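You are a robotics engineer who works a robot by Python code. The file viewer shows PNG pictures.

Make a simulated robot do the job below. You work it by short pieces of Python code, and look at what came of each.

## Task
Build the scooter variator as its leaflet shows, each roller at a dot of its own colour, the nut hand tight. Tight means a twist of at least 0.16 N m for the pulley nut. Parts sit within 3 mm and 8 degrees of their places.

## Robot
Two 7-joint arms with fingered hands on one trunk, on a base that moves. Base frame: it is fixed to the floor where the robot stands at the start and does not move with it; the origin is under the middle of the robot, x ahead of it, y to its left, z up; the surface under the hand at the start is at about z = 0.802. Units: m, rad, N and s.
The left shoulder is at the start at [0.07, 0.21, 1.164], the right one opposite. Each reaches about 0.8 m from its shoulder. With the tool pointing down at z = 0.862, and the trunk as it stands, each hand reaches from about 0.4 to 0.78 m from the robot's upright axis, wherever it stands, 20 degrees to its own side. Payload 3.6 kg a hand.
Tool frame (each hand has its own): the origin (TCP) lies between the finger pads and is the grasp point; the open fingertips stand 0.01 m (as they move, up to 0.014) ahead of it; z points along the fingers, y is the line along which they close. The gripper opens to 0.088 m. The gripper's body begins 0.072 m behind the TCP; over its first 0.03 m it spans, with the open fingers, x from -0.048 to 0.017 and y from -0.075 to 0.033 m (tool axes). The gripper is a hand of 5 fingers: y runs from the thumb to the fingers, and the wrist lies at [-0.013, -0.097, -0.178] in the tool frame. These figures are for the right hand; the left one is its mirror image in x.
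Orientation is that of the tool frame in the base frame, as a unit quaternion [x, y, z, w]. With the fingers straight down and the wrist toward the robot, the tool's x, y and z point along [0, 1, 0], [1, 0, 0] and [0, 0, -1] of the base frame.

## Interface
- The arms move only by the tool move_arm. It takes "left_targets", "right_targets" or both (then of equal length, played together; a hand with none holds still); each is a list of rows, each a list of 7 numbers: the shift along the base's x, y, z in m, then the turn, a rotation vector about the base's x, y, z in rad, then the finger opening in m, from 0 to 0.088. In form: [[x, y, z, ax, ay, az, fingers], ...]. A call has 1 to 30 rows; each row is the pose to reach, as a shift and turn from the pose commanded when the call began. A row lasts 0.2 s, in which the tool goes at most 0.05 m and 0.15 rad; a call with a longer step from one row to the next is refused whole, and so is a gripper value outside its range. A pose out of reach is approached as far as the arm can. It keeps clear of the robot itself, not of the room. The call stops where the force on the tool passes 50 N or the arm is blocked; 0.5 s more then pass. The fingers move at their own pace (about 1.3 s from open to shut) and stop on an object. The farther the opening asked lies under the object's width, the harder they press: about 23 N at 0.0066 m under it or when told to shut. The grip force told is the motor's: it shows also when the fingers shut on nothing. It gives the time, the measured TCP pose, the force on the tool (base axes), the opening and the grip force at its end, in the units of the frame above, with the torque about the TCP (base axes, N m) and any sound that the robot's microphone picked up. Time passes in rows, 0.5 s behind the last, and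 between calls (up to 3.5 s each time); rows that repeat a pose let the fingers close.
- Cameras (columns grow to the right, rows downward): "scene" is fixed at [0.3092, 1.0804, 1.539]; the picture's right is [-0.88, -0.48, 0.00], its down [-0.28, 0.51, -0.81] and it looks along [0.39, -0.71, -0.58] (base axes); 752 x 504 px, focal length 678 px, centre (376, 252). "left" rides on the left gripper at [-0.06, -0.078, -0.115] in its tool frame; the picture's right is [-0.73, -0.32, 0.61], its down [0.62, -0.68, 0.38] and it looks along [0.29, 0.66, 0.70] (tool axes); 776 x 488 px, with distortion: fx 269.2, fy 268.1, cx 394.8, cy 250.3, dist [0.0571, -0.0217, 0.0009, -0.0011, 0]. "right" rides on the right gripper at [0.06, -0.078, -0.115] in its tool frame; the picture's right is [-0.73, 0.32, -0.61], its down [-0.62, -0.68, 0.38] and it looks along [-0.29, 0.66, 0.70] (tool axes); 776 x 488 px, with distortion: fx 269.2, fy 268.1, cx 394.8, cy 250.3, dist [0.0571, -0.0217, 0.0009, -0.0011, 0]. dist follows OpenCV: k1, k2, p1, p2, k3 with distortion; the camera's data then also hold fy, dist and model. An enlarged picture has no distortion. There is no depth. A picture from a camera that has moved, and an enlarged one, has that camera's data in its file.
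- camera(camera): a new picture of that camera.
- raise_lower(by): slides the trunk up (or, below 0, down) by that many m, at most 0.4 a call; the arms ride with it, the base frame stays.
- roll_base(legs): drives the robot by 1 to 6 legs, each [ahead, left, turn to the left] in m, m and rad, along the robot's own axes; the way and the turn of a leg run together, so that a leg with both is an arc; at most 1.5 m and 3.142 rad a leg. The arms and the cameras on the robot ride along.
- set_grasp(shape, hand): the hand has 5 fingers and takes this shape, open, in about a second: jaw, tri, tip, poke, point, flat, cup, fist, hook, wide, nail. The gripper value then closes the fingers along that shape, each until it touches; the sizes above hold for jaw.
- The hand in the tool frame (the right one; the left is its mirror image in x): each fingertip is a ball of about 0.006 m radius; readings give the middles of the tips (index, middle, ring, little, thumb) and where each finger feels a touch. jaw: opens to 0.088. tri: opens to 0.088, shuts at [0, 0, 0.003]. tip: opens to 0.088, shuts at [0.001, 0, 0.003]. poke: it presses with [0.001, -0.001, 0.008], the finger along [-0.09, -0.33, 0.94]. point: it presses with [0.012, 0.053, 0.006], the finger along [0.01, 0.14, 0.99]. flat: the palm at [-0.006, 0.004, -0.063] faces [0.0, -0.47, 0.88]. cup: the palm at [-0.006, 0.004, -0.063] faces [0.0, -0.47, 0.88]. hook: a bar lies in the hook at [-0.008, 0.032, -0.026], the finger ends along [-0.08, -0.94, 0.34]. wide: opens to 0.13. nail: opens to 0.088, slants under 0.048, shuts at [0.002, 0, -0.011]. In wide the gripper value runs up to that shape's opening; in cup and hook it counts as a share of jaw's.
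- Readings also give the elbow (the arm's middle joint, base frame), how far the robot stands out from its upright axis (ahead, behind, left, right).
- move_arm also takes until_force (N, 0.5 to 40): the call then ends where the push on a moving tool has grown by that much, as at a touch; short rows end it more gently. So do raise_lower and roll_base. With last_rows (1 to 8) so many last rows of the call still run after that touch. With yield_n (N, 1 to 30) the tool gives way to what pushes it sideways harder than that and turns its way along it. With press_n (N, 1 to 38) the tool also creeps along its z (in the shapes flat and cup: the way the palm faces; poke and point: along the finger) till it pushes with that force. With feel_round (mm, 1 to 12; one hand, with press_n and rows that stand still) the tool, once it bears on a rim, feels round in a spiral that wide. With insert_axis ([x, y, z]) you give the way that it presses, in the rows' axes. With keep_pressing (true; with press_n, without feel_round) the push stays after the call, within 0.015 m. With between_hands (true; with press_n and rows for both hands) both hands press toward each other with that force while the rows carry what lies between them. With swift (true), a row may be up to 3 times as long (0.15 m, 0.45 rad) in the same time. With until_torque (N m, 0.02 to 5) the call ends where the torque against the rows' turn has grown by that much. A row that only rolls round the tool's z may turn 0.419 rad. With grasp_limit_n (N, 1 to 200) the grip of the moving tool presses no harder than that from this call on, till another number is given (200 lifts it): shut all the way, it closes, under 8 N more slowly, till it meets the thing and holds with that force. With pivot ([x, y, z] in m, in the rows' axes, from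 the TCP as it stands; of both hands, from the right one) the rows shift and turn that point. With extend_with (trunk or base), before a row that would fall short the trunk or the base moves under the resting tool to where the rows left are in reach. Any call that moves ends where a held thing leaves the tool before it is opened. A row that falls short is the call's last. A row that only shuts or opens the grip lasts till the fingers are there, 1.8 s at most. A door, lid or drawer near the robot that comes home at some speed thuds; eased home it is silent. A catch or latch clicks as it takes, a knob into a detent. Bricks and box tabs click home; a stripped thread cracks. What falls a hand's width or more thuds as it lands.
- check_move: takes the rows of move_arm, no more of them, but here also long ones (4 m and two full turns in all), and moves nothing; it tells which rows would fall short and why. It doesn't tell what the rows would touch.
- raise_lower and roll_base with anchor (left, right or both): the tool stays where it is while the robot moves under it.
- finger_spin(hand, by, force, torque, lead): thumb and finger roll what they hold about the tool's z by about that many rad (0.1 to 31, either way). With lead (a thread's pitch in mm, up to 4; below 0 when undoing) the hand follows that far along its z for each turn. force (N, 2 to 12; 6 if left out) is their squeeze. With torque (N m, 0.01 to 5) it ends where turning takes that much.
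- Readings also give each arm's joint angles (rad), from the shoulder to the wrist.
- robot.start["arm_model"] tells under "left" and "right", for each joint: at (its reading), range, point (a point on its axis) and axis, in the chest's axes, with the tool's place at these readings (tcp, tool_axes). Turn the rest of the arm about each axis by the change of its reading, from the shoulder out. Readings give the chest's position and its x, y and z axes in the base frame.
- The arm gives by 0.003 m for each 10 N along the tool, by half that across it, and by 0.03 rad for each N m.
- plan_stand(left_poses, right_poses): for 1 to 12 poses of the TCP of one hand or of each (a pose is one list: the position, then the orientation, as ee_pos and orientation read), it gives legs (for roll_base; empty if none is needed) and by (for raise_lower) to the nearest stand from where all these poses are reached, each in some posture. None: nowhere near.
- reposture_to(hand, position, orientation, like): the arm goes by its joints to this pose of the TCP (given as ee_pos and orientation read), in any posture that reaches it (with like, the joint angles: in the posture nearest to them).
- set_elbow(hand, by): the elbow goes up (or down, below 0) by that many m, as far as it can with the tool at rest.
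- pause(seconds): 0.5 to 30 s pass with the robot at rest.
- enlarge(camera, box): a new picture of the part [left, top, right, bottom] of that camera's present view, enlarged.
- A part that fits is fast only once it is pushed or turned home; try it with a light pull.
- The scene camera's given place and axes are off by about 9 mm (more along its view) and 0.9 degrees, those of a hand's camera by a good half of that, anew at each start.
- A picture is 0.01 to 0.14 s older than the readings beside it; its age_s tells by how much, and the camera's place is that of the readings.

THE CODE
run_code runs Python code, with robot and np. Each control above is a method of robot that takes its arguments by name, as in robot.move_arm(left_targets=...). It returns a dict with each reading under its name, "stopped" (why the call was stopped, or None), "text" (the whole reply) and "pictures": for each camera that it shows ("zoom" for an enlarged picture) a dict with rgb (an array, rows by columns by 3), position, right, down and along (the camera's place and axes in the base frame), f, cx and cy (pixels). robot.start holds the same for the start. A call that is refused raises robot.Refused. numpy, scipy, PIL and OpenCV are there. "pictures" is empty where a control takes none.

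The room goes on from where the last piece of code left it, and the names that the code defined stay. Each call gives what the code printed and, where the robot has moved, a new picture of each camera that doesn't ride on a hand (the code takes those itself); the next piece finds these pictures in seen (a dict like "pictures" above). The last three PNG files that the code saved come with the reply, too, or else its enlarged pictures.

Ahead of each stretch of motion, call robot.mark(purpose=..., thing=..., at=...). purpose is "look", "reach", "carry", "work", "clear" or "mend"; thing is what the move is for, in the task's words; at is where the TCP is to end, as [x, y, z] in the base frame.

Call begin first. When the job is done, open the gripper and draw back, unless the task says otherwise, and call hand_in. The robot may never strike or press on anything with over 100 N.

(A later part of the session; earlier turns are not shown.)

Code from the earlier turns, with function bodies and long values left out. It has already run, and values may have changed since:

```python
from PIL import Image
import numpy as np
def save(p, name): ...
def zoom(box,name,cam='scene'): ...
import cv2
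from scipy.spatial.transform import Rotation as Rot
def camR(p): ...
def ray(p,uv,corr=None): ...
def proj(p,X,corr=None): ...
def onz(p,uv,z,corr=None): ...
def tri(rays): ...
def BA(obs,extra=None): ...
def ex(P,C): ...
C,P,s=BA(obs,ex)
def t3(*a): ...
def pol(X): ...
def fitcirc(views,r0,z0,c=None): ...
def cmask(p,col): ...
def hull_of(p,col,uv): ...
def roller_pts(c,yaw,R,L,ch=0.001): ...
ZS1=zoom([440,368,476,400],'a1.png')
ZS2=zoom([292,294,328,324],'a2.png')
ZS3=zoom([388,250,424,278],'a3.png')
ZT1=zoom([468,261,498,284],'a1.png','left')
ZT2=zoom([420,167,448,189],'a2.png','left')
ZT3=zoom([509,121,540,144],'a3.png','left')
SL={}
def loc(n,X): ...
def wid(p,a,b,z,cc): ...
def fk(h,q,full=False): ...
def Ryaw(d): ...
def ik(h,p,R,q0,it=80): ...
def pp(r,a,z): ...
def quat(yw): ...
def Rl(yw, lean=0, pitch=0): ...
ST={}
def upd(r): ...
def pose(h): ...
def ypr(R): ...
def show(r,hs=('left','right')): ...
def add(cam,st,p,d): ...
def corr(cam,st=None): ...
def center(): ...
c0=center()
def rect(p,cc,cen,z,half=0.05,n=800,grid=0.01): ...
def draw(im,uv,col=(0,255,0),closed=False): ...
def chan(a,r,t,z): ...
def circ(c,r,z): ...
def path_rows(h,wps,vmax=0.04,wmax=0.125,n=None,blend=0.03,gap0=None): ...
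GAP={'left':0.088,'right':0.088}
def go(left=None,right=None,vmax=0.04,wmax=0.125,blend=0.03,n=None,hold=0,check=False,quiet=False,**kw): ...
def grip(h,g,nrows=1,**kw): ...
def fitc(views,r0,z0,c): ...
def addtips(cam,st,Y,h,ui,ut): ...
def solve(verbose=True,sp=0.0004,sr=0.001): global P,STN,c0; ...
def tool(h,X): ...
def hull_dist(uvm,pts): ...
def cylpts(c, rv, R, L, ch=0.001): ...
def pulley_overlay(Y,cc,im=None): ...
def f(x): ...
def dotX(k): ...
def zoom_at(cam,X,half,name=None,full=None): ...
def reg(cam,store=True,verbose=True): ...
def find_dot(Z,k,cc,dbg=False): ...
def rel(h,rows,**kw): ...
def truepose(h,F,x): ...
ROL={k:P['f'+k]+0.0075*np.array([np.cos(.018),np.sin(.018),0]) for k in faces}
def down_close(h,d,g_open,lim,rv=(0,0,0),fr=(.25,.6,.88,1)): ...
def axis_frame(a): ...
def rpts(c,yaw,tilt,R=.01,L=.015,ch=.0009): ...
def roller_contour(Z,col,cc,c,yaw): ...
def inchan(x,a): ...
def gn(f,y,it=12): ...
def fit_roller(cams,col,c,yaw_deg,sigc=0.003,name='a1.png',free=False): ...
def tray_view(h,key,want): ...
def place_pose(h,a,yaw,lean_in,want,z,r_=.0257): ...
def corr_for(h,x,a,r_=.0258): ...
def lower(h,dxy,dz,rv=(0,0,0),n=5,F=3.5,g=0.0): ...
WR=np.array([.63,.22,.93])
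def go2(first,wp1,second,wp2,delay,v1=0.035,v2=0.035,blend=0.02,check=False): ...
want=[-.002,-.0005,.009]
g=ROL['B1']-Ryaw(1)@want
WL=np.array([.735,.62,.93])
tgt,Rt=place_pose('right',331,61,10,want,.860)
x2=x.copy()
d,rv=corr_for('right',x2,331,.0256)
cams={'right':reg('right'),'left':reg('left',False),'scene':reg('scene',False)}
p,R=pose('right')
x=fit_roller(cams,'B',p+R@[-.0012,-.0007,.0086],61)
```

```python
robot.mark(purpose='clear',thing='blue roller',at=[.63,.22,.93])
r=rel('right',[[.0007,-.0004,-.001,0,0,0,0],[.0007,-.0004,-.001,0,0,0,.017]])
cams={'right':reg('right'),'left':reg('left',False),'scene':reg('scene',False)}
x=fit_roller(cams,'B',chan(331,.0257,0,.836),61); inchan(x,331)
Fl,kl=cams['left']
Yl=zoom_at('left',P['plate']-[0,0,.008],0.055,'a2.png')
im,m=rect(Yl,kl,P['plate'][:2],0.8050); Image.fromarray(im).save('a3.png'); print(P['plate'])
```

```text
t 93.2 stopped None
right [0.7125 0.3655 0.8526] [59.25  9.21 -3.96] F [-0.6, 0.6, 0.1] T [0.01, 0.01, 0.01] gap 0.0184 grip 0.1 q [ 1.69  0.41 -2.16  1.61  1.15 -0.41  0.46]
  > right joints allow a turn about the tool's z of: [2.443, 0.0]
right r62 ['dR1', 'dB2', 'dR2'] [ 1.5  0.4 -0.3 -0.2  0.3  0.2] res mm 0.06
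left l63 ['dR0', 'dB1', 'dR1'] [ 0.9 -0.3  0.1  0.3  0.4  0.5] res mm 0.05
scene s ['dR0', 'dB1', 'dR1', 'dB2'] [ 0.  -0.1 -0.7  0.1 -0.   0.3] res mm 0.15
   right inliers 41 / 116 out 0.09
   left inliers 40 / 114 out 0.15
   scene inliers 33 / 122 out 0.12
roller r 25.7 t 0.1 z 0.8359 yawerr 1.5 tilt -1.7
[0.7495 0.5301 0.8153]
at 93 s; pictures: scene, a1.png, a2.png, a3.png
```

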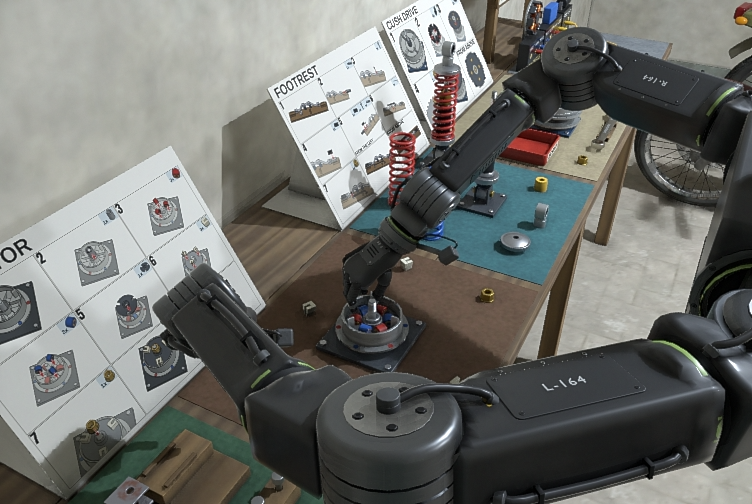

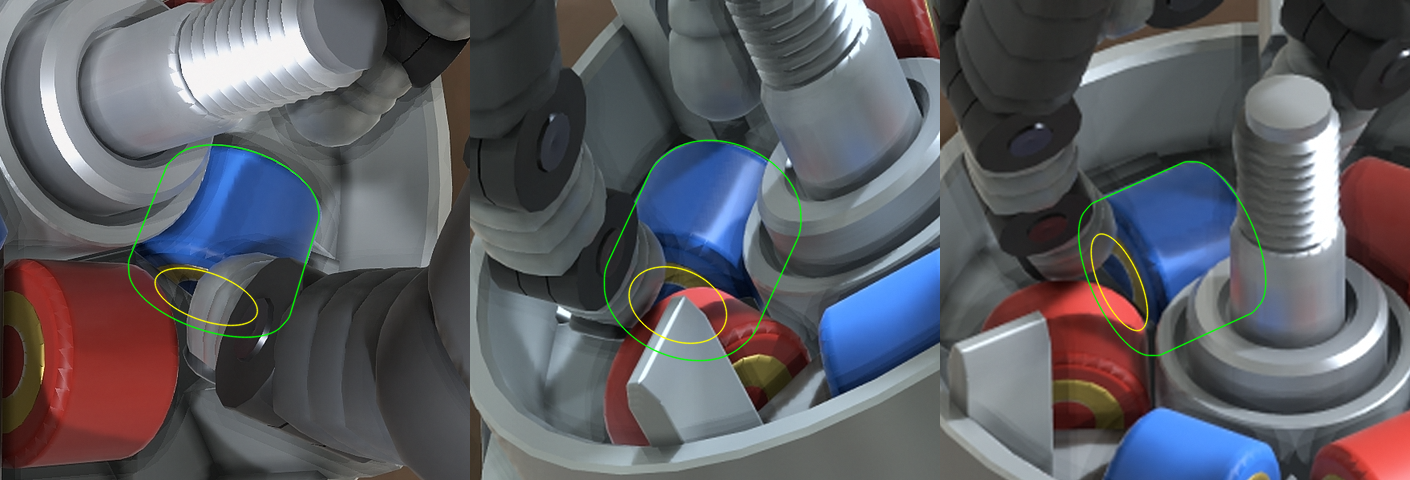

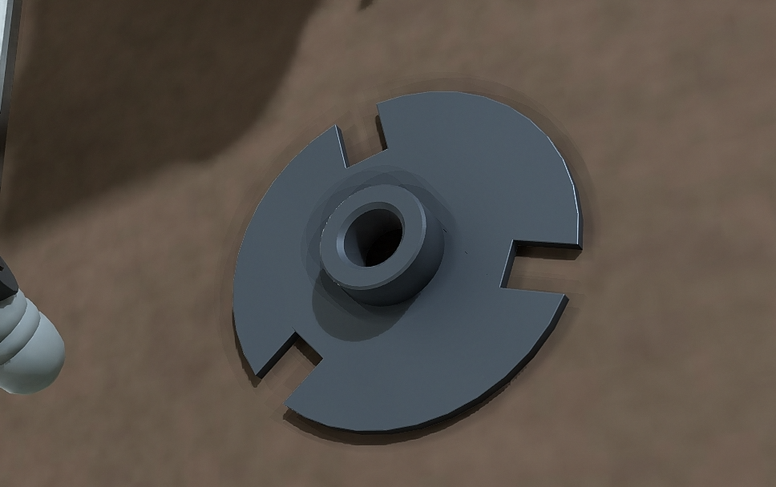

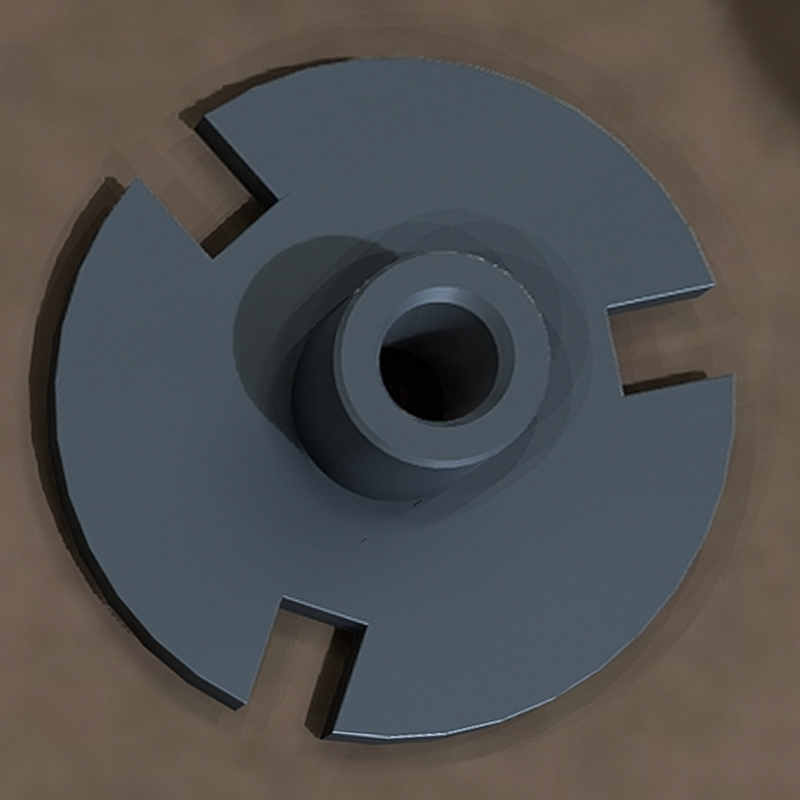

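```python
px=np.array([(205,117),(136,179),(279,199),(213,260),(714,285),(734,376),(607,308),(624,396),(246,704),(332,733),(283,597),(368,627)],float)
XY=np.c_[P['plate'][0]+(399.5-px[:,1])/7990,P['plate'][1]+(399.5-px[:,0])/7990]; pc=XY.mean(0); d=XY-pc
mid=(d[::2]+d[1::2])/2; print(pc,np.degrees(np.arctan2(mid[:,1],mid[:,0]))%120,np.hypot(*mid.T),np.linalg.norm(d[::2]-d[1::2],axis=1))
robot.mark(purpose='reach',thing='ramp plate',at=[pc[0],pc[1],.815])
p,R=pose('right')
r=go(right=[([p[0],p[1],.90],None,None),(WR,Ryaw(40),0.026)],left=[([pc[0],pc[1],.87],Ryaw(-55),0.04),([pc[0],pc[1],.832],None,None)],vmax=0.025,blend=0.02)
cams={'right':reg('right'),'left':reg('left'),'scene':reg('scene',False)}
for a,col in zip(range(31,360,60),'RBRBRB'):
    x=fit_roller({k:cams[k] for k in ('right','scene')},col,chan(a,.0257,0,.8358),a+90,sigc=.001,name=None); print(a,col,end=' '); inchan(x,a)
Yr=zoom_at('right',[c0[0],c0[1],.84],0.06,'a1.png')
Ys=zoom([332,286,412,346],'a2.png')
Yl=zoom_at('left',np.r_[pc,.812],0.045,'a3.png')
```

```text
[0.7496 0.5306] [41.887  41.4311 41.6668 41.8919 41.6636 41.9549] [0.0421 0.0282 0.042  0.0282 0.0422 0.0281] [0.0116 0.0112 0.0117 0.0112 0.0114 0.0113]
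t 96.6 stopped None
left [0.7495 0.5288 0.8335] [-55.09  -0.11  -0.03] F [0.1, -0.4, 0.3] T [-0.02, -0.01, 0.02] gap 0.0375 grip 0.1 q [ 1.5   0.67 -1.94  1.35  1.92 -0.55 -0.5 ]
right [0.6307 0.2211 0.9302] [39.84  0.15  0.31] F [0.4, -0.2, 0.8] T [0.04, -0.01, 0.0] gap 0.0245 grip 0.0 q [ 1.9   1.01 -2.14  2.11  1.23 -0.64  0.56]
  > left joints allow a turn about the tool's z of: [0.873, 0.0]
  > right joints allow a turn about the tool's z of: [2.618, -1.92]
right r65 ['dR1', 'dB2', 'dR2'] [ 1.4  0.3 -1.4  0.   0.4  0.7] res mm 0.14
left l66 ['dR0', 'dB1', 'dR1'] [ 0.5 -0.2 -0.8  0.3  0.1  0.2] res mm 0.04
scene s ['dR0', 'dB2'] [-0.  -0.1 -0.5  0.1  0.   0.4] res mm 0.14
   right inliers 19 / 72 out 0.35
   scene inliers 35 / 150 out 0.3
31 R roller r 25.7 t 0.2 z 0.8368 yawerr 4.7 tilt 7.8
   right inliers 60 / 168 out 0.09
   scene inliers 60 / 132 out 0.2
91 B roller r 25.3 t 0.5 z 0.8363 yawerr -0.4 tilt 0.2
   right inliers 76 / 158 out 0.14
   scene inliers 54 / 127 out 0.27
151 R roller r 26.1 t -0.0 z 0.8360 yawerr -0.2 tilt 2.3
   right inliers 46 / 90 out 0.09
   scene inliers 55 / 148 out 0.16
211 B roller r 25.8 t 0.1 z 0.8360 yawerr -0.7 tilt 0.5
   right inliers 66 / 153 out 0.14
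   scene inliers 36 / 140 out 0.14
271 R roller r 26.3 t -0.8 z 0.8362 yawerr -0.1 tilt 0.1
   right inliers 58 / 156 out 0.18
   scene inliers 45 / 141 out 0.23
331 B roller r 25.7 t -0.1 z 0.8362 yawerr 2.0 tilt -0.8
at 97 s; pictures: scene, a1.png, a2.png, a3.png
```

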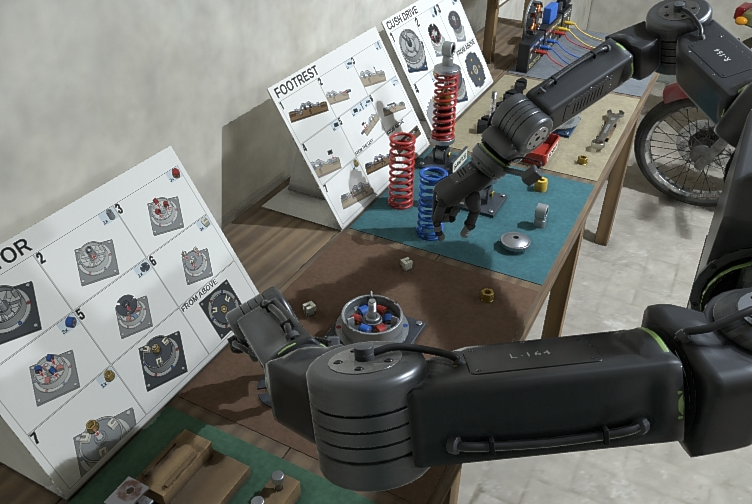

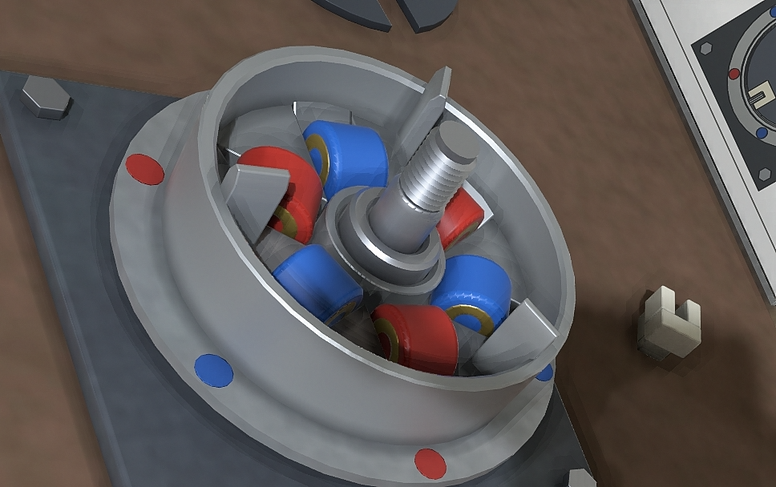

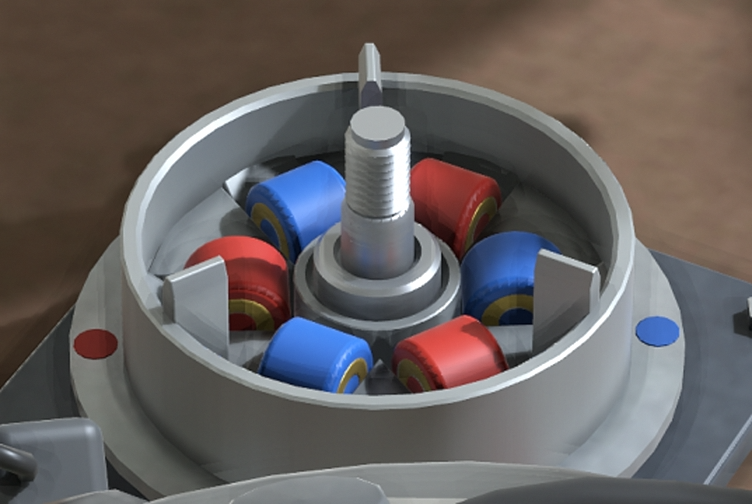

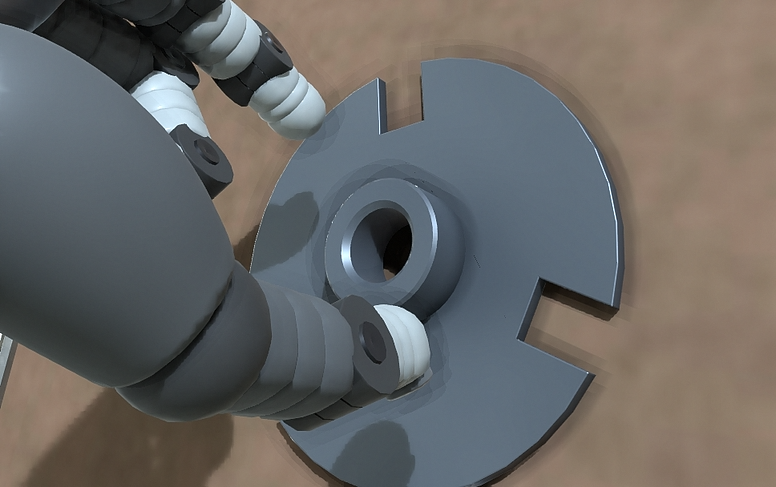

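```python
def plate_pt(x,name):
    """x: centre of top face (3), yaw of notch 0, rx, ry; name: (k,'o'/'i',side) or 'boss'"""
    Rm=Rot.from_rotvec([x[4],x[5],0]).as_matrix()
    if name=='boss': return x[:3]+Rm@[0,0,HB[0]]
    k,io,sd=name; a=x[3]+k*2*np.pi/3; r_=.0421 if io=='o' else .0282; t_=sd*.0057
    return x[:3]+Rm@[r_*np.cos(a)-t_*np.sin(a),r_*np.sin(a)+t_*np.cos(a),0]
HB=[.0103]
def fit_plate(views,x0,sig):
    x0=np.array(x0,float); sig=np.array(sig,float)
    def f(y):
        x=x0+y*sig; return np.concatenate([y]+[(proj(Z,plate_pt(x,n),cc)[0]-uv)/1.0 for Z,cc,d in views for n,uv in d.items()])
    y=gn(f,np.zeros(6),20); x=x0+y*sig; print('res',np.round(f(y)[6:],1)); print('plate',x[:3],'yaw',np.degrees(x[3:])); return x
dd={(2,'o',1):(378,78),(2,'o',-1):(421,62),(2,'i',1):(380,135),(2,'i',-1):(424,120),(1,'o',1):(614,305),(1,'o',-1):(592,374),(1,'i',1):(541,277),(1,'i',-1):(517,338),'boss':(380,242)}
x=fit_plate([(Yl,corr('l'),dd)],[*pc,.805,np.radians(41.7),0,0],[.002,.002,.002,.05,.003,.003])
print('in tool',tool('left',x[:3])*1000,ST['left_fingertips'])
x_=fit_plate([(Yl,cams['left'][1],dd)],[*pc,.805,np.radians(41.7),0,0],[.002,.002,.002,.05,.003,.003])
```

```text
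res [-0.  -0.1  0.1 -0.   0.1 -0.7  0.8 -0.4  0.1  0.1 -1.6 -1.8  0.6 -0.1  1.6  1.4 -1.5  1.6]
plate [0.7502 0.5307 0.8046] yaw [41.9988  0.0327 -0.0369]
in tool [ 1.6609 -1.1265 28.9398] [[-0.0003, 0.0249, 0.0037], [0.0074, -0.0036, -0.0389], [0.0213, -0.0061, -0.0471], [0.0303, -0.0068, -0.0528], [-0.0001, -0.0272, 0.0035]]
res [ 0.  -0.1  0.1 -0.   0.1 -0.7  0.8 -0.4  0.   0.1 -1.6 -1.8  0.6 -0.1  1.6  1.4 -1.5  1.6]
plate [0.7493 0.5306 0.8049] yaw [41.9771  0.0266 -0.0418]
at 97 s; pictures: none, as the robot has not moved
```

```python
p,R=pose('left'); d=R@np.array([.0021,-.0005,.0185]); print(d)
r=down_close('left',d,0.04,12)
Yl=zoom_at('left',np.r_[pc,.812],0.045,'a1.png')
```

```text
[ 0.0014  0.0016 -0.0185]
t 98.4 stopped None
left [0.7511 0.5311 0.815 ] [-55.09  -0.11  -0.03] F [-0.4, 1.0, 3.4] T [0.02, 0.04, -0.02] gap 0.0268 grip 5.6 q [ 1.45  0.66 -1.92  1.31  1.93 -0.54 -0.54]
  > left_mean force: [-0.21, 0.68, 2.22]
  > left_touch: [-, -, -, -, [-0.0022, -0.0199, 0.009]]
  > right_mean force: [0.05, -0.05, -0.01]
  > left joints allow a turn about the tool's z of: [0.873, 0.0]
  tips [[0.0004, 0.0196, 0.0026], [0.0074, -0.0036, -0.0389], [0.0213, -0.0061, -0.0471], [0.0303, -0.0068, -0.0528], [0.0003, -0.018, 0.0037]]
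at 99 s; pictures: scene, a1.png
```

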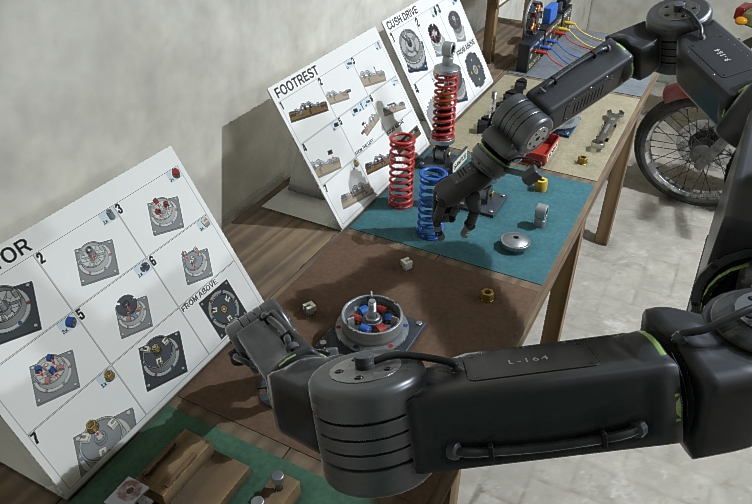

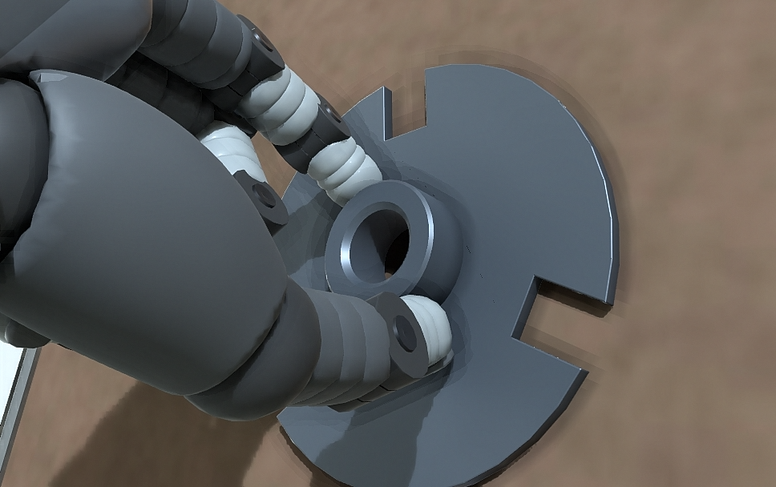

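```python
r=robot.camera(camera='left'); print(r['text'][:900]); print([k for k in r])
```

```text
taken
['stopped', 'text', 'taken', 'pictures']
at 99 s; pictures: none, as the robot has not moved
```

```python
robot.mark(purpose='carry',thing='ramp plate',at=[c0[0],c0[1],.861])
p,R=pose('left')
rows=path_rows('left',[([p[0],p[1],.908],None,0),([c0[0],c0[1],.908],Ryaw(-36),0),([c0[0],c0[1],.898],None,0)],vmax=0.025,blend=0.025)
rows=np.vstack([[0,0,.0007,0,0,0,0],[0,0,.002,0,0,0,0],rows])
r=rel('left',rows); print(ST['left_fingertips'])
cams={'left':reg('left'),'right':reg('right',False),'scene':reg('scene',False)}
Yl=zoom_at('left',np.r_[c0,.88],0.055,'a1.png'); Yr=zoom_at('right',np.r_[c0,.88],0.055,'a2.png'); Ys=zoom_at('scene',np.r_[c0,.88],0.06,'a3.png')
```

```text
t 102.0 stopped None
left [0.6913 0.3734 0.8974] [-36.15  -0.05   0.1 ] F [0.3, 0.4, -1.8] T [-0.03, 0.0, 0.01] gap 0.0217 grip 12.6 q [ 1.76  0.39 -2.07  1.72  1.08 -0.67  1.03]
  > left_touch: [[-0.0013, 0.0127, 0.0024], -, -, -, [-0.0023, -0.0125, 0.0018]]
  > left joints allow a turn about the tool's z of: [0.175, -1.92]
[[-0.0011, 0.0155, 0.0028], [0.0077, -0.002, -0.0491], [0.0204, -0.0025, -0.0542], [0.0309, -0.0033, -0.0592], [-0.0018, -0.0159, 0.0017]]
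left l68 ['dR1', 'dB2'] [ 1.  -0.6 -0.7  0.1  0.5 -0.2] res mm 0.04
right r69 ['dR1', 'dB2', 'dR2'] [ 1.6  0.2 -1.5  0.1  0.3  0.6] res mm 0.12
scene s ['dB1', 'dR1'] [ 0.  -0.  -0.2  0.   0.   0.1] res mm 0.08
at 102 s; pictures: scene, a1.png, a2.png, a3.png
```

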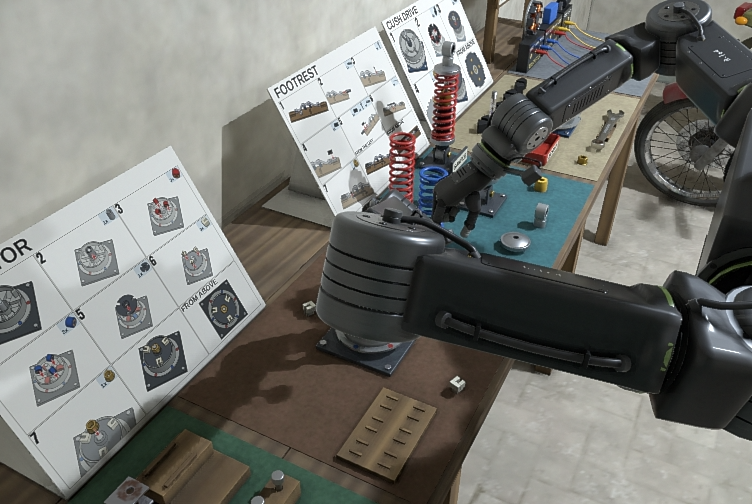

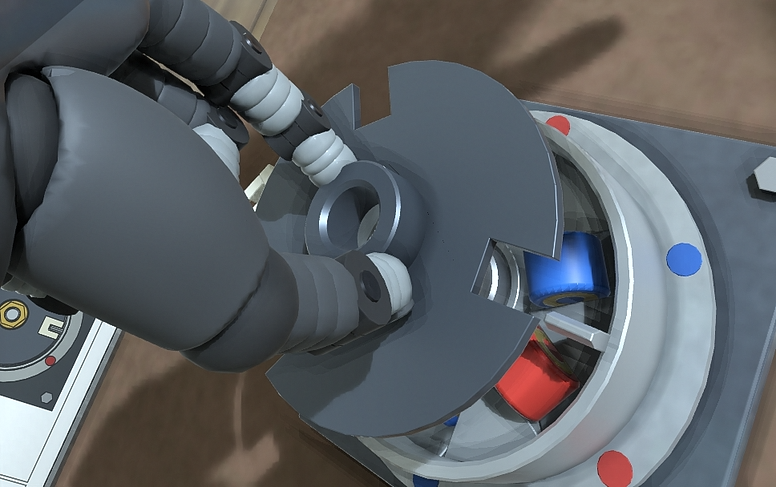

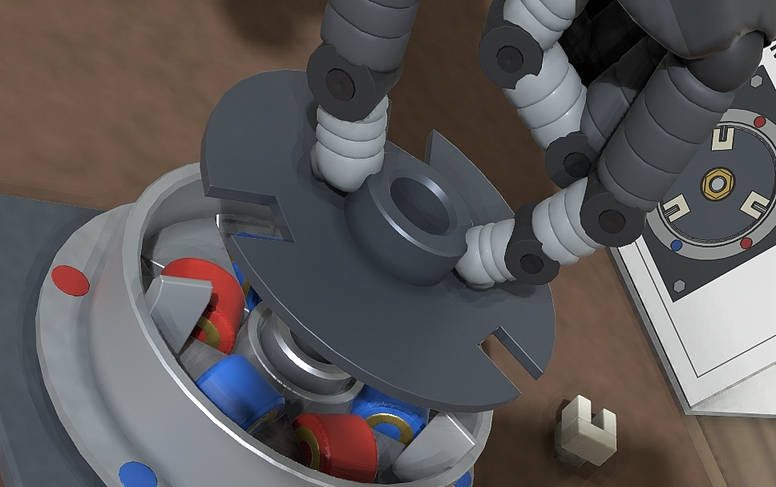

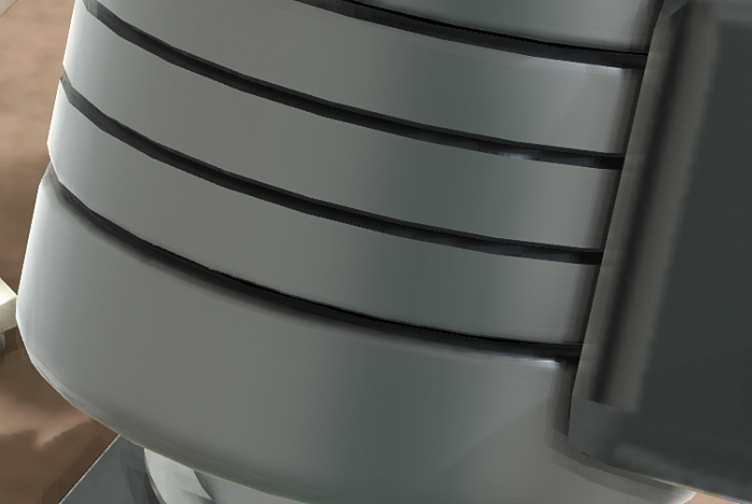

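```python
dl={(2,'o',1):(352,83),(2,'o',-1):(388,66),(2,'i',1):(355,130),(2,'i',-1):(391,113),(1,'o',1):(556,258),(1,'o',-1):(535,317),(1,'i',1):(490,238),(1,'i',-1):(471,292),'boss':(352,214),(0,'o',1):(265,374)}
dr={(1,'o',-1):(206,191),(1,'o',1):(222,233),(1,'i',-1):(276,196),(1,'i',1):(293,241),(2,'o',-1):(521,394),(2,'o',1):(542,374),(2,'i',-1):(478,345),(2,'i',1):(501,326),(0,'o',-1):(433,130),'boss':(419,203)}
x=fit_plate([(Yl,cams['left'][1],dl),(Yr,cams['right'][1],dr)],[*c0,.887,np.radians(61),0,0],[.003,.003,.003,.05,.1,.1]); print(c0,tool('left',x[:3])*1000)
fit_plate([(Yl,cams['left'][1],dl)],[*c0,.887,np.radians(61),0,0],[.003,.003,.003,.05,.1,.1]);
fit_plate([(Yr,cams['right'][1],dr)],[*c0,.887,np.radians(61),0,0],[.003,.003,.003,.05,.1,.1]);
```

```text
res [ 0.7 -1.   0.7 -0.2 -0.5 -1.3  1.1  0.4 -0.4  0.5  1.   1.   2.7  0.8  2.5  1.9 -1.1  2.8  1.  -0.2  2.4 -5.2  6.7  2.8 -3.3 -0.2 -0.4  2.8  0.4
 -0.1  1.5 -1.  -1.2  0.7 -0.4  0.   0.9 -0.8  2.4 -0.1]
plate [0.6907 0.3722 0.8872] yaw [62.9323  0.2776  0.1692]
[0.6927 0.3757] [-1.2752  0.2585 10.2436]
res [ 0.4 -0.4  0.4  0.4 -0.9 -1.   0.7  0.7 -1.5 -0.8 -0.2 -0.5  1.7 -0.1  1.4  0.8 -1.7  1.9 -0.4 -0.7]
plate [0.6911 0.3722 0.8871] yaw [63.1091  0.7989  0.2435]
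res [ 0.6 -4.8  4.6  2.6 -4.8  0.3 -2.1  2.7 -0.1 -0.7  1.6 -1.3 -1.8  0.3 -0.6 -0.1  1.4  1.   1.2 -0.1]
plate [0.6908 0.3723 0.8869] yaw [62.4143 -0.2425 -0.3283]
at 102 s; pictures: none, as the robot has not moved
```

```python
d=c0-np.array([.6908,.3722]); rv=np.radians([-.25,-.1,-1.9])
rows=[[d[0]*.6,d[1]*.6,-.0005,*(rv*.6),0],[*d,-.002,*rv,0]]+[[*d,-z,*rv,0] for z in list(np.linspace(.005,.033,8))+[.035,.037,.039]]
r=rel('left',rows,until_force=4); print(ST['left_fingertips'])
cams={'left':reg('left'),'right':reg('right',False)}
Yl=zoom_at('left',np.r_[c0,.85],0.055,'a1.png'); Yr=zoom_at('right',np.r_[c0,.85],0.055,'a2.png')
```

```text
t 105.5 stopped stopped in row 13 (left hand): the force on the tool changed by as much as was asked; the commanded pose now lies on the row's line, as far along as the tool got
left [0.6938 0.3783 0.8608] [-37.69  -0.    -0.26] F [-0.4, -0.8, -1.0] T [0.01, 0.0, 0.02] gap 0.0218 grip 12.3 q [ 1.67  0.39 -2.08  1.67  1.   -0.62  1.02]
  > left_touch: [[-0.0013, 0.0131, 0.0029], -, -, -, [-0.0022, -0.0128, 0.0019]]
  > left joints allow a turn about the tool's z of: [0.175, -2.094]
  > stopped in row 13 (left hand): the force on the tool changed by as much as was asked; the commanded pose now lies on the row's line, as far along as the tool got
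[[-0.0011, 0.0155, 0.0028], [0.0077, -0.002, -0.0491], [0.0204, -0.0025, -0.0542], [0.0309, -0.0033, -0.0592], [-0.0027, -0.0173, 0.0025]]
left l71 ['dR1', 'dB2'] [-0.1 -0.9 -1.   0.2  0.1  0.1] res mm 0.07
right r72 ['dR1', 'dB2', 'dR2'] [ 1.5  0.2 -1.5  0.1  0.3  0.6] res mm 0.12
at 105 s; pictures: scene, a1.png, a2.png
```

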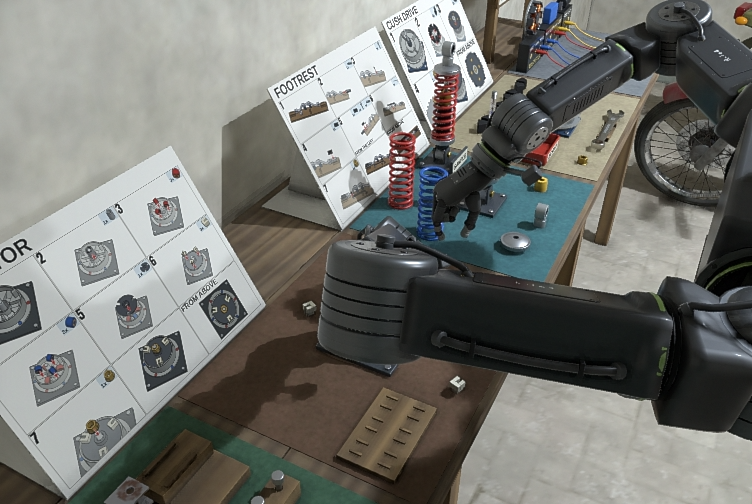

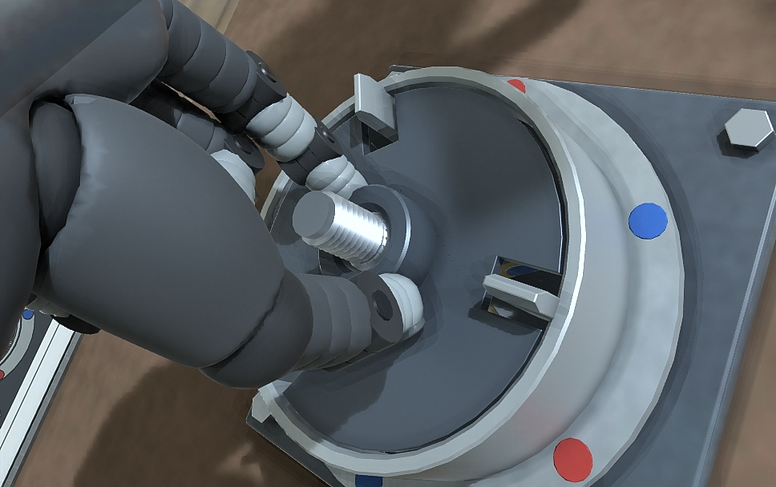

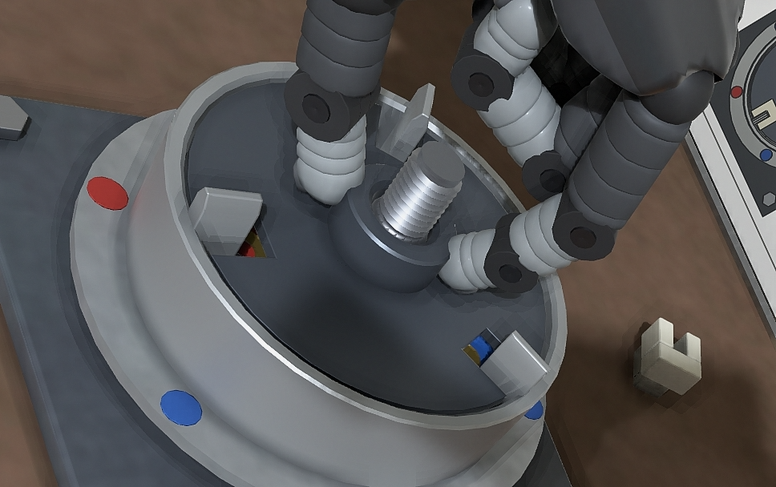

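```python
Yl=zoom_at('left',chan(181,.036,0,.853),0.016,'a1.png'); Yl2=zoom_at('left',chan(301,.036,0,.853),0.02,'a2.png'); Yr2=zoom_at('right',chan(301,.036,0,.853),0.02,'a3.png')
```

```text
at 105 s; pictures: a1.png, a2.png, a3.png
```

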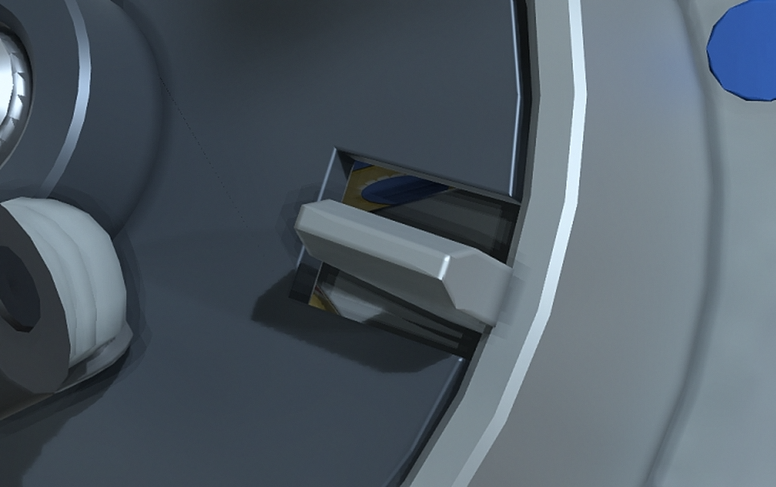

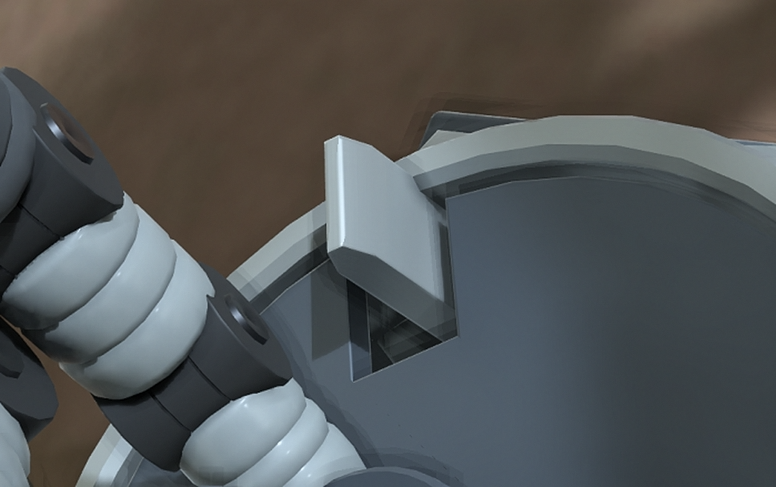

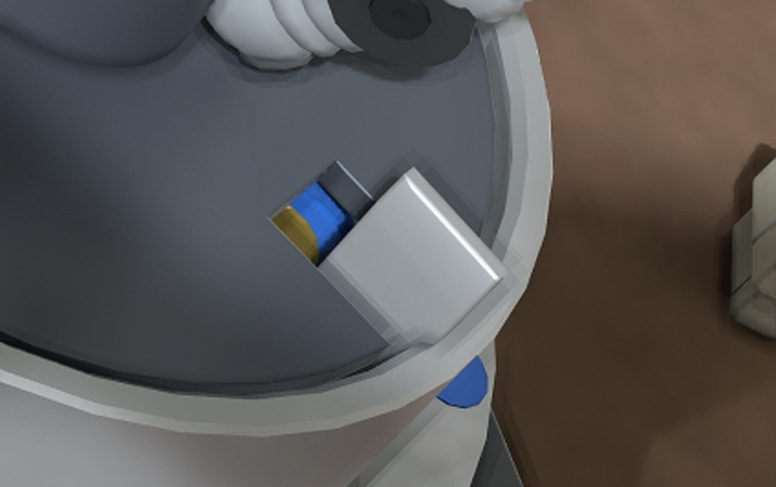

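```python
kl=cams['left'][1];kr=cams['right'][1]
def rt(X,a):
    d=X[:2]-c0; A=np.radians(a); return np.round([1e3*d@[np.cos(A),np.sin(A)],1e3*d@[-np.sin(A),np.cos(A)],1e3*X[2]],1)
for n,a,b in [('notch in ccw',(353,381),(338,161)),('notch in cw',(458,336),(269,217)),('rib top in cw',(343,248),(412,176)),('rib top out cw',(340,137),(499,279)),('rib top in ccw',(329,252),(413,166))]:
    X,e=t3((Yl2,a,kl),(Yr2,b,kr)); print(n,rt(X,301),e)
zp=.8500
for n,uv in [('in ccw',(335,148)),('in cw',(290,297)),('out ccw',(512,198)),('out cw',(463,358))]: print(n,rt(onz(Yl,uv,zp,kl),181))
for n,uv in [('ribtop in ccw',(303,205)),('in cw',(295,227)),('out ccw',(448,257)),('out cw',(441,279))]: print(n,rt(onz(Yl,uv,.8615,kl),181))
for n,uv in [('shoulder ccw',(473,253)),('cw',(457,307)),('in ccw',(330,199)),('in cw',(313,254))]: print(n,rt(onz(Yl,uv,.858,kl),181))
```

```text
notch in ccw [ 27.6   6.7 850.4] [0.2 0.2]
notch in cw [ 27.8  -4.5 850.4] [0.2 0.2]
rib top in cw [ 33.5  -0.  860.6] [0.4 0.4]
rib top out cw [ 44.4  -0.6 860.8] [0.2 0.2]
rib top in ccw [ 33.1   0.7 861.1] [0.2 0.2]
in ccw [ 27.4   6.2 850. ]
in cw [ 28.  -5. 850.]
out ccw [ 41.7   6.6 850. ]
out cw [ 42.   -4.6 850. ]
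ribtop in ccw [ 33.6   0.7 861.5]
in cw [ 33.5  -0.9 861.5]
out ccw [ 44.6   0.5 861.5]
out cw [ 44.6  -0.9 861.5]
shoulder ccw [ 44.3   1.6 858. ]
cw [ 44.5  -2.  858. ]
in ccw [ 33.2   1.9 858. ]
in cw [ 33.4  -2.  858. ]
at 105 s; pictures: none, as the robot has not moved
```

```python
a=np.radians(-1.45)
r=rel('left',[[0,0,0,0,0,a*.5,0],[0,0,0,0,0,a,0]])
cams={'left':reg('left'),'right':reg('right',False)}; kl=cams['left'][1];kr=cams['right'][1]
Yl=zoom_at('left',chan(181,.036,0,.853),0.016,'a1.png'); Yl2=zoom_at('left',chan(301,.036,0,.853),0.02,'a2.png')
ims=[]
for Y_,a_ in((Yl,181),(Yl2,301)):
    im=Y_['rgb'].copy(); draw(im,proj(Y_,np.array([chan(a_,r_,t_,.8503) for r_,t_ in((.042,.0056),(.0277,.0056),(.0277,-.0056),(.042,-.0056))]),kl)); ims.append(im[:480,150:620])
Image.fromarray(np.hstack(ims)).save('a3.png')
```

```text
t 106.3 stopped None
left [0.6938 0.3785 0.8608] [-39.07  -0.05  -0.15] F [1.4, -1.4, -0.9] T [-0.02, 0.01, -0.01] gap 0.0218 grip 12.0 q [ 1.67  0.39 -2.09  1.67  1.02 -0.6   0.99]
  > left_touch: [[-0.0016, 0.0123, 0.0035], -, -, -, [-0.0021, -0.0121, 0.0027]]
  > left joints allow a turn about the tool's z of: [0.175, -2.094]
left l73 ['dR1', 'dB2'] [ 0.3 -1.1 -0.4  0.3  0.2  0.1] res mm 0.06
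right r74 ['dR1', 'dB2', 'dR2'] [-0.9 -0.  -0.7 -0.  -0.7  0.5] res mm 0.07
at 106 s; pictures: scene, a1.png, a2.png, a3.png
```

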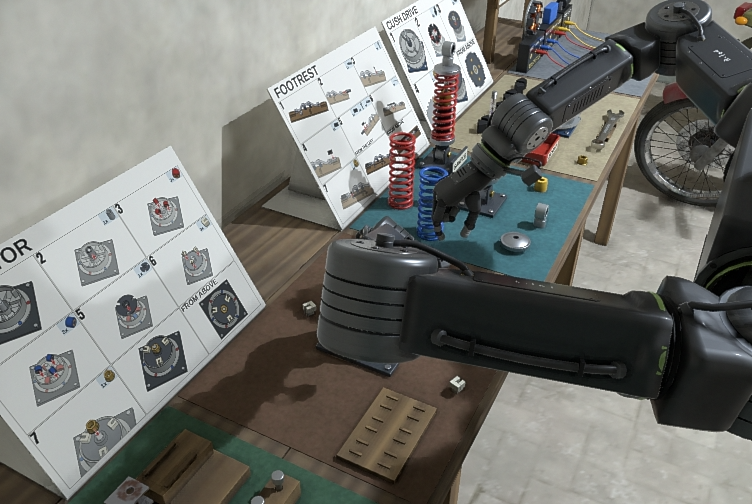

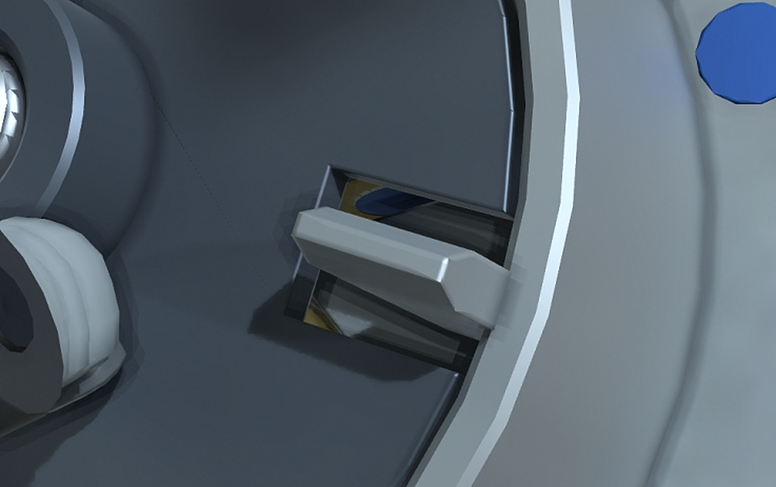

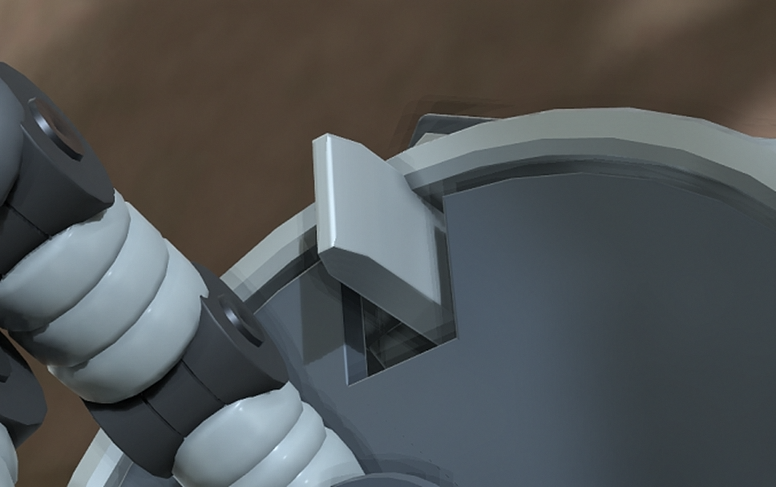

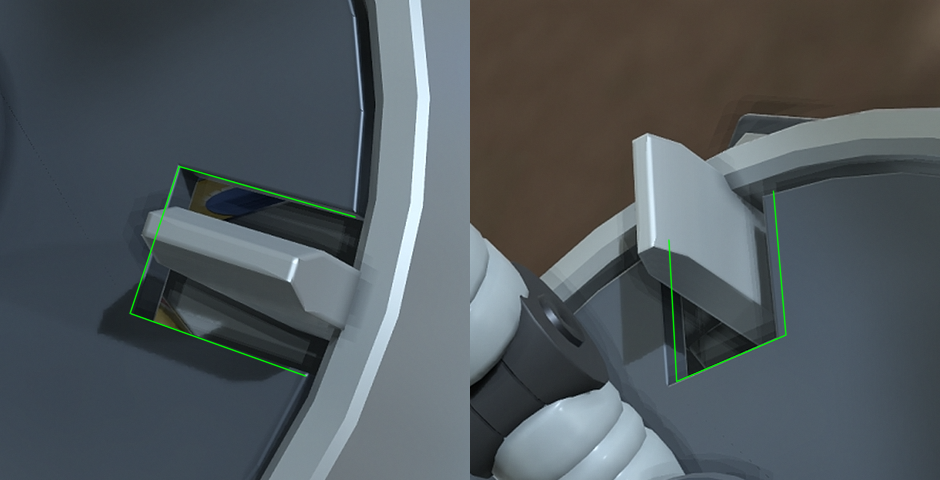

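```python
SD=dict(ub=-8.,us=-2.,uf=8.,vh=7.75,vs=2.7,hh=9.,ut=-5.,vt=4.85,ht=18.)
def slide_boxes(s=None):
    s=SD if s is None else s
    B=[(s['ub'],s['us'],-s['vh'],s['vh'],-s['hh'],0),(s['ut'],s['us'],-s['vt'],s['vt'],-s['ht'],-s['hh'])]
    for g_ in(1,-1):
        B.append((s['us'],s['uf'],*sorted((g_*s['vs'],g_*s['vh'])),-s['hh'],0)); B.append((s['us'],s['uf'],*sorted((g_*s['vs'],g_*s['vt'])),-s['ht'],-s['hh']))
    return np.array(B)*1e-3
def slide_edges(s=None):
    E=[]
    for b in slide_boxes(s):
        lo,hi=b[::2],b[1::2]
        for ax in range(3):
            o=[i for i in range(3) if i!=ax]
            for a0 in(0,1):
                for a1 in(0,1):
                    A=np.zeros(3);A[o[0]]=(lo,hi)[a0][o[0]];A[o[1]]=(lo,hi)[a1][o[1]];B_=A.copy();A[ax]=lo[ax];B_[ax]=hi[ax]
                    n0=np.zeros(3);n0[o[0]]=2*a0-1;n1=np.zeros(3);n1[o[1]]=2*a1-1
                    E.append((A,B_,n0,n1))
    return E
def slideR(x): return Rot.from_rotvec([x[4],x[5],0]).as_matrix()@Rot.from_euler('z',x[3]).as_matrix()
def slide_samples(x,campos,s=None):
    Rm=slideR(x); o=(np.array(campos)-x[:3])@Rm; B=slide_boxes(s); out=[]
    for ei,(A,B_,n0,n1) in enumerate(slide_edges(s)):
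        L=np.linalg.norm(B_-A); n=max(2,int(L/0.0009)); e=(B_-A)/L
        for t in np.linspace(.0009/L,1-.0009/L,n):
            X=A+(B_-A)*t; v=o-X; v/=np.linalg.norm(v)
            if v@n0<0 and v@n1<0: continue
            X0=X+v*1e-5
            t1=(B[:,::2]-X0)/v;t2=(B[:,1::2]-X0)/v;tn=np.minimum(t1,t2).max(1);tf=np.maximum(t1,t2).min(1)
            if np.any((tf>np.maximum(tn,0)+2e-5)): continue
            out.append((ei,t,X,e,(v@n0>0)!=(v@n1>0)))
    return out
def slide_overlay(Z,cc,x,s=None,im=None):
    im=Z['rgb'].copy() if im is None else im; Rm=slideR(x)
    S=slide_samples(x,Z['position'],s)
    for u in proj(Z,np.array([q[2] for q in S])@Rm.T+x[:3],cc): cv2.circle(im,tuple(int(round(v)) for v in u),1,(0,255,0),-1)
    return im
SX={}
for n,(za,zb,pa,pb) in {
 'S1':(ZS1,ZT1,[(245,217),(378,308),(492,217),(361,126)],[(280,200),(313,308),(441,264),(404,152)]),
 'S2':(ZS2,ZT2,[(398,121),(475,201),(337,260),(260,179)],[(408,168),(410,245),(323,281),(322,207)]),
 'S3':(ZS3,ZT3,[(285,186),(364,259),(484,212),(406,140)],[(306,207),(321,283),(449,235),(431,153)])}.items():
    Q=np.array([t3((za,a,corr('s')),(zb,b,corr('l','l0')))[0] for a,b in zip(pa,pb)]); SX[n]=np.r_[Q.mean(0),np.radians(SL[n][1]),0,0]; print(n,SX[n])
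ims=[]
for n,cam,cc in(('S1','scene',corr('s')),('S2','right',kr),('S3','right',kr)):
    Z=zoom_at(cam,SX[n][:3]-[0,0,.008],0.02)
    if Z is not None: ims.append(slide_overlay(Z,cc,SX[n])[:480,150:620])
Image.fromarray(np.hstack(ims)).save('a1.png')
```

```text
S1 [ 0.5306  0.4147  0.8202 -1.8675  0.      0.    ]
S2 [0.8103 0.3751 0.8206 1.1135 0.     0.    ]
S3 [ 0.7267  0.1863  0.8208 -2.0671  0.      0.    ]
at 106 s; pictures: a1.png
```

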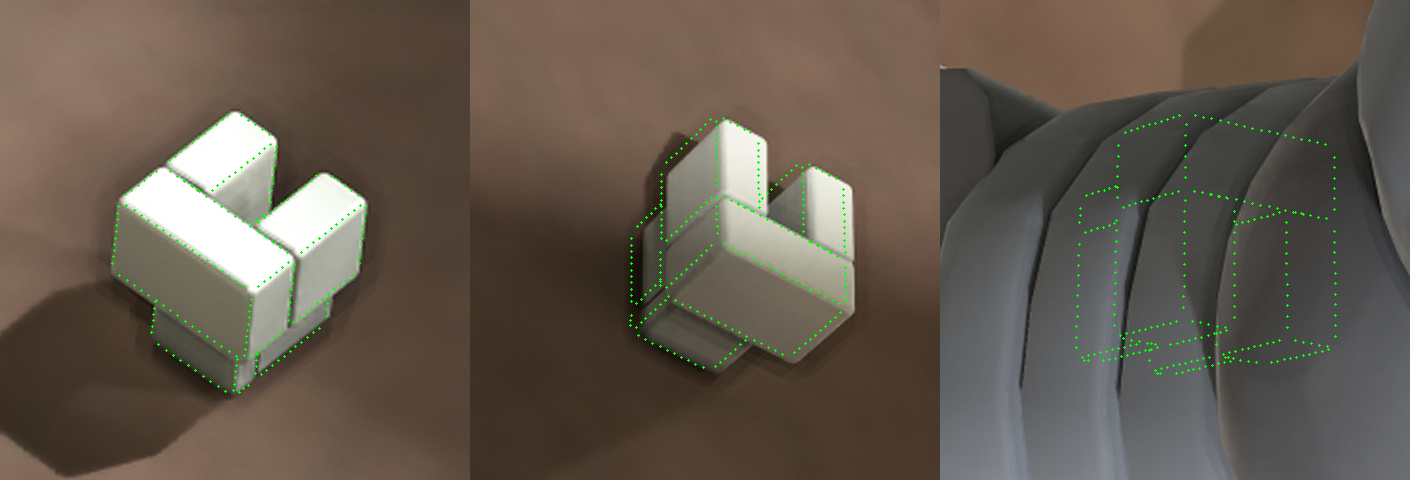

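```python
robot.mark(purpose='clear',thing='ramp plate',at=[c0[0],c0[1],.9])
r=grip('left',0.033)
def slide_grip(n,z=0.0005,u=-.0015):
    x=SX[n]; return x[:3]+np.array([u*np.cos(x[3]),u*np.sin(x[3]),z])
g=slide_grip('S2'); yw=np.degrees(SX['S2'][3])-90
robot.mark(purpose='reach',thing='slide',at=g.tolist())
p,R=pose('left'); wp=[([p[0],p[1],.90],None,None),([g[0],g[1],.895],Ryaw(yw),0.027),([g[0],g[1],.838],None,None)]
go(left=wp+[(g,None,None)],check=True)
```

```text
t 107.5 stopped None
left [0.694  0.3788 0.8605] [-39.07   0.05  -0.1 ] F [-0.6, 0.1, -0.1] T [0.01, 0.02, -0.03] gap 0.0322 grip 0.1 q [ 1.67  0.39 -2.09  1.67  1.02 -0.6   0.98]
  > left_mean force: [0.0, -0.12, 0.17]
  > left_touch: [[-0.004, 0.024, 0.0102], -, -, -, -]
  > right_mean force: [-0.15, 0.15, -0.04]
  > left joints allow a turn about the tool's z of: [0.175, -2.094]
  tips [[-0.0013, 0.0221, 0.0028], [0.0077, -0.002, -0.0491], [0.0204, -0.0025, -0.0542], [0.0309, -0.0033, -0.0592], [-0.0004, -0.0222, 0.0024]]
every row is in reach
left fingertips at the last pose, as now bent (base frame): [[0.829, 0.363, 0.818], [0.811, 0.38, 0.87], [0.816, 0.393, 0.876], [0.82, 0.403, 0.88], [0.789, 0.382, 0.818]]
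at 108 s; pictures: scene
```

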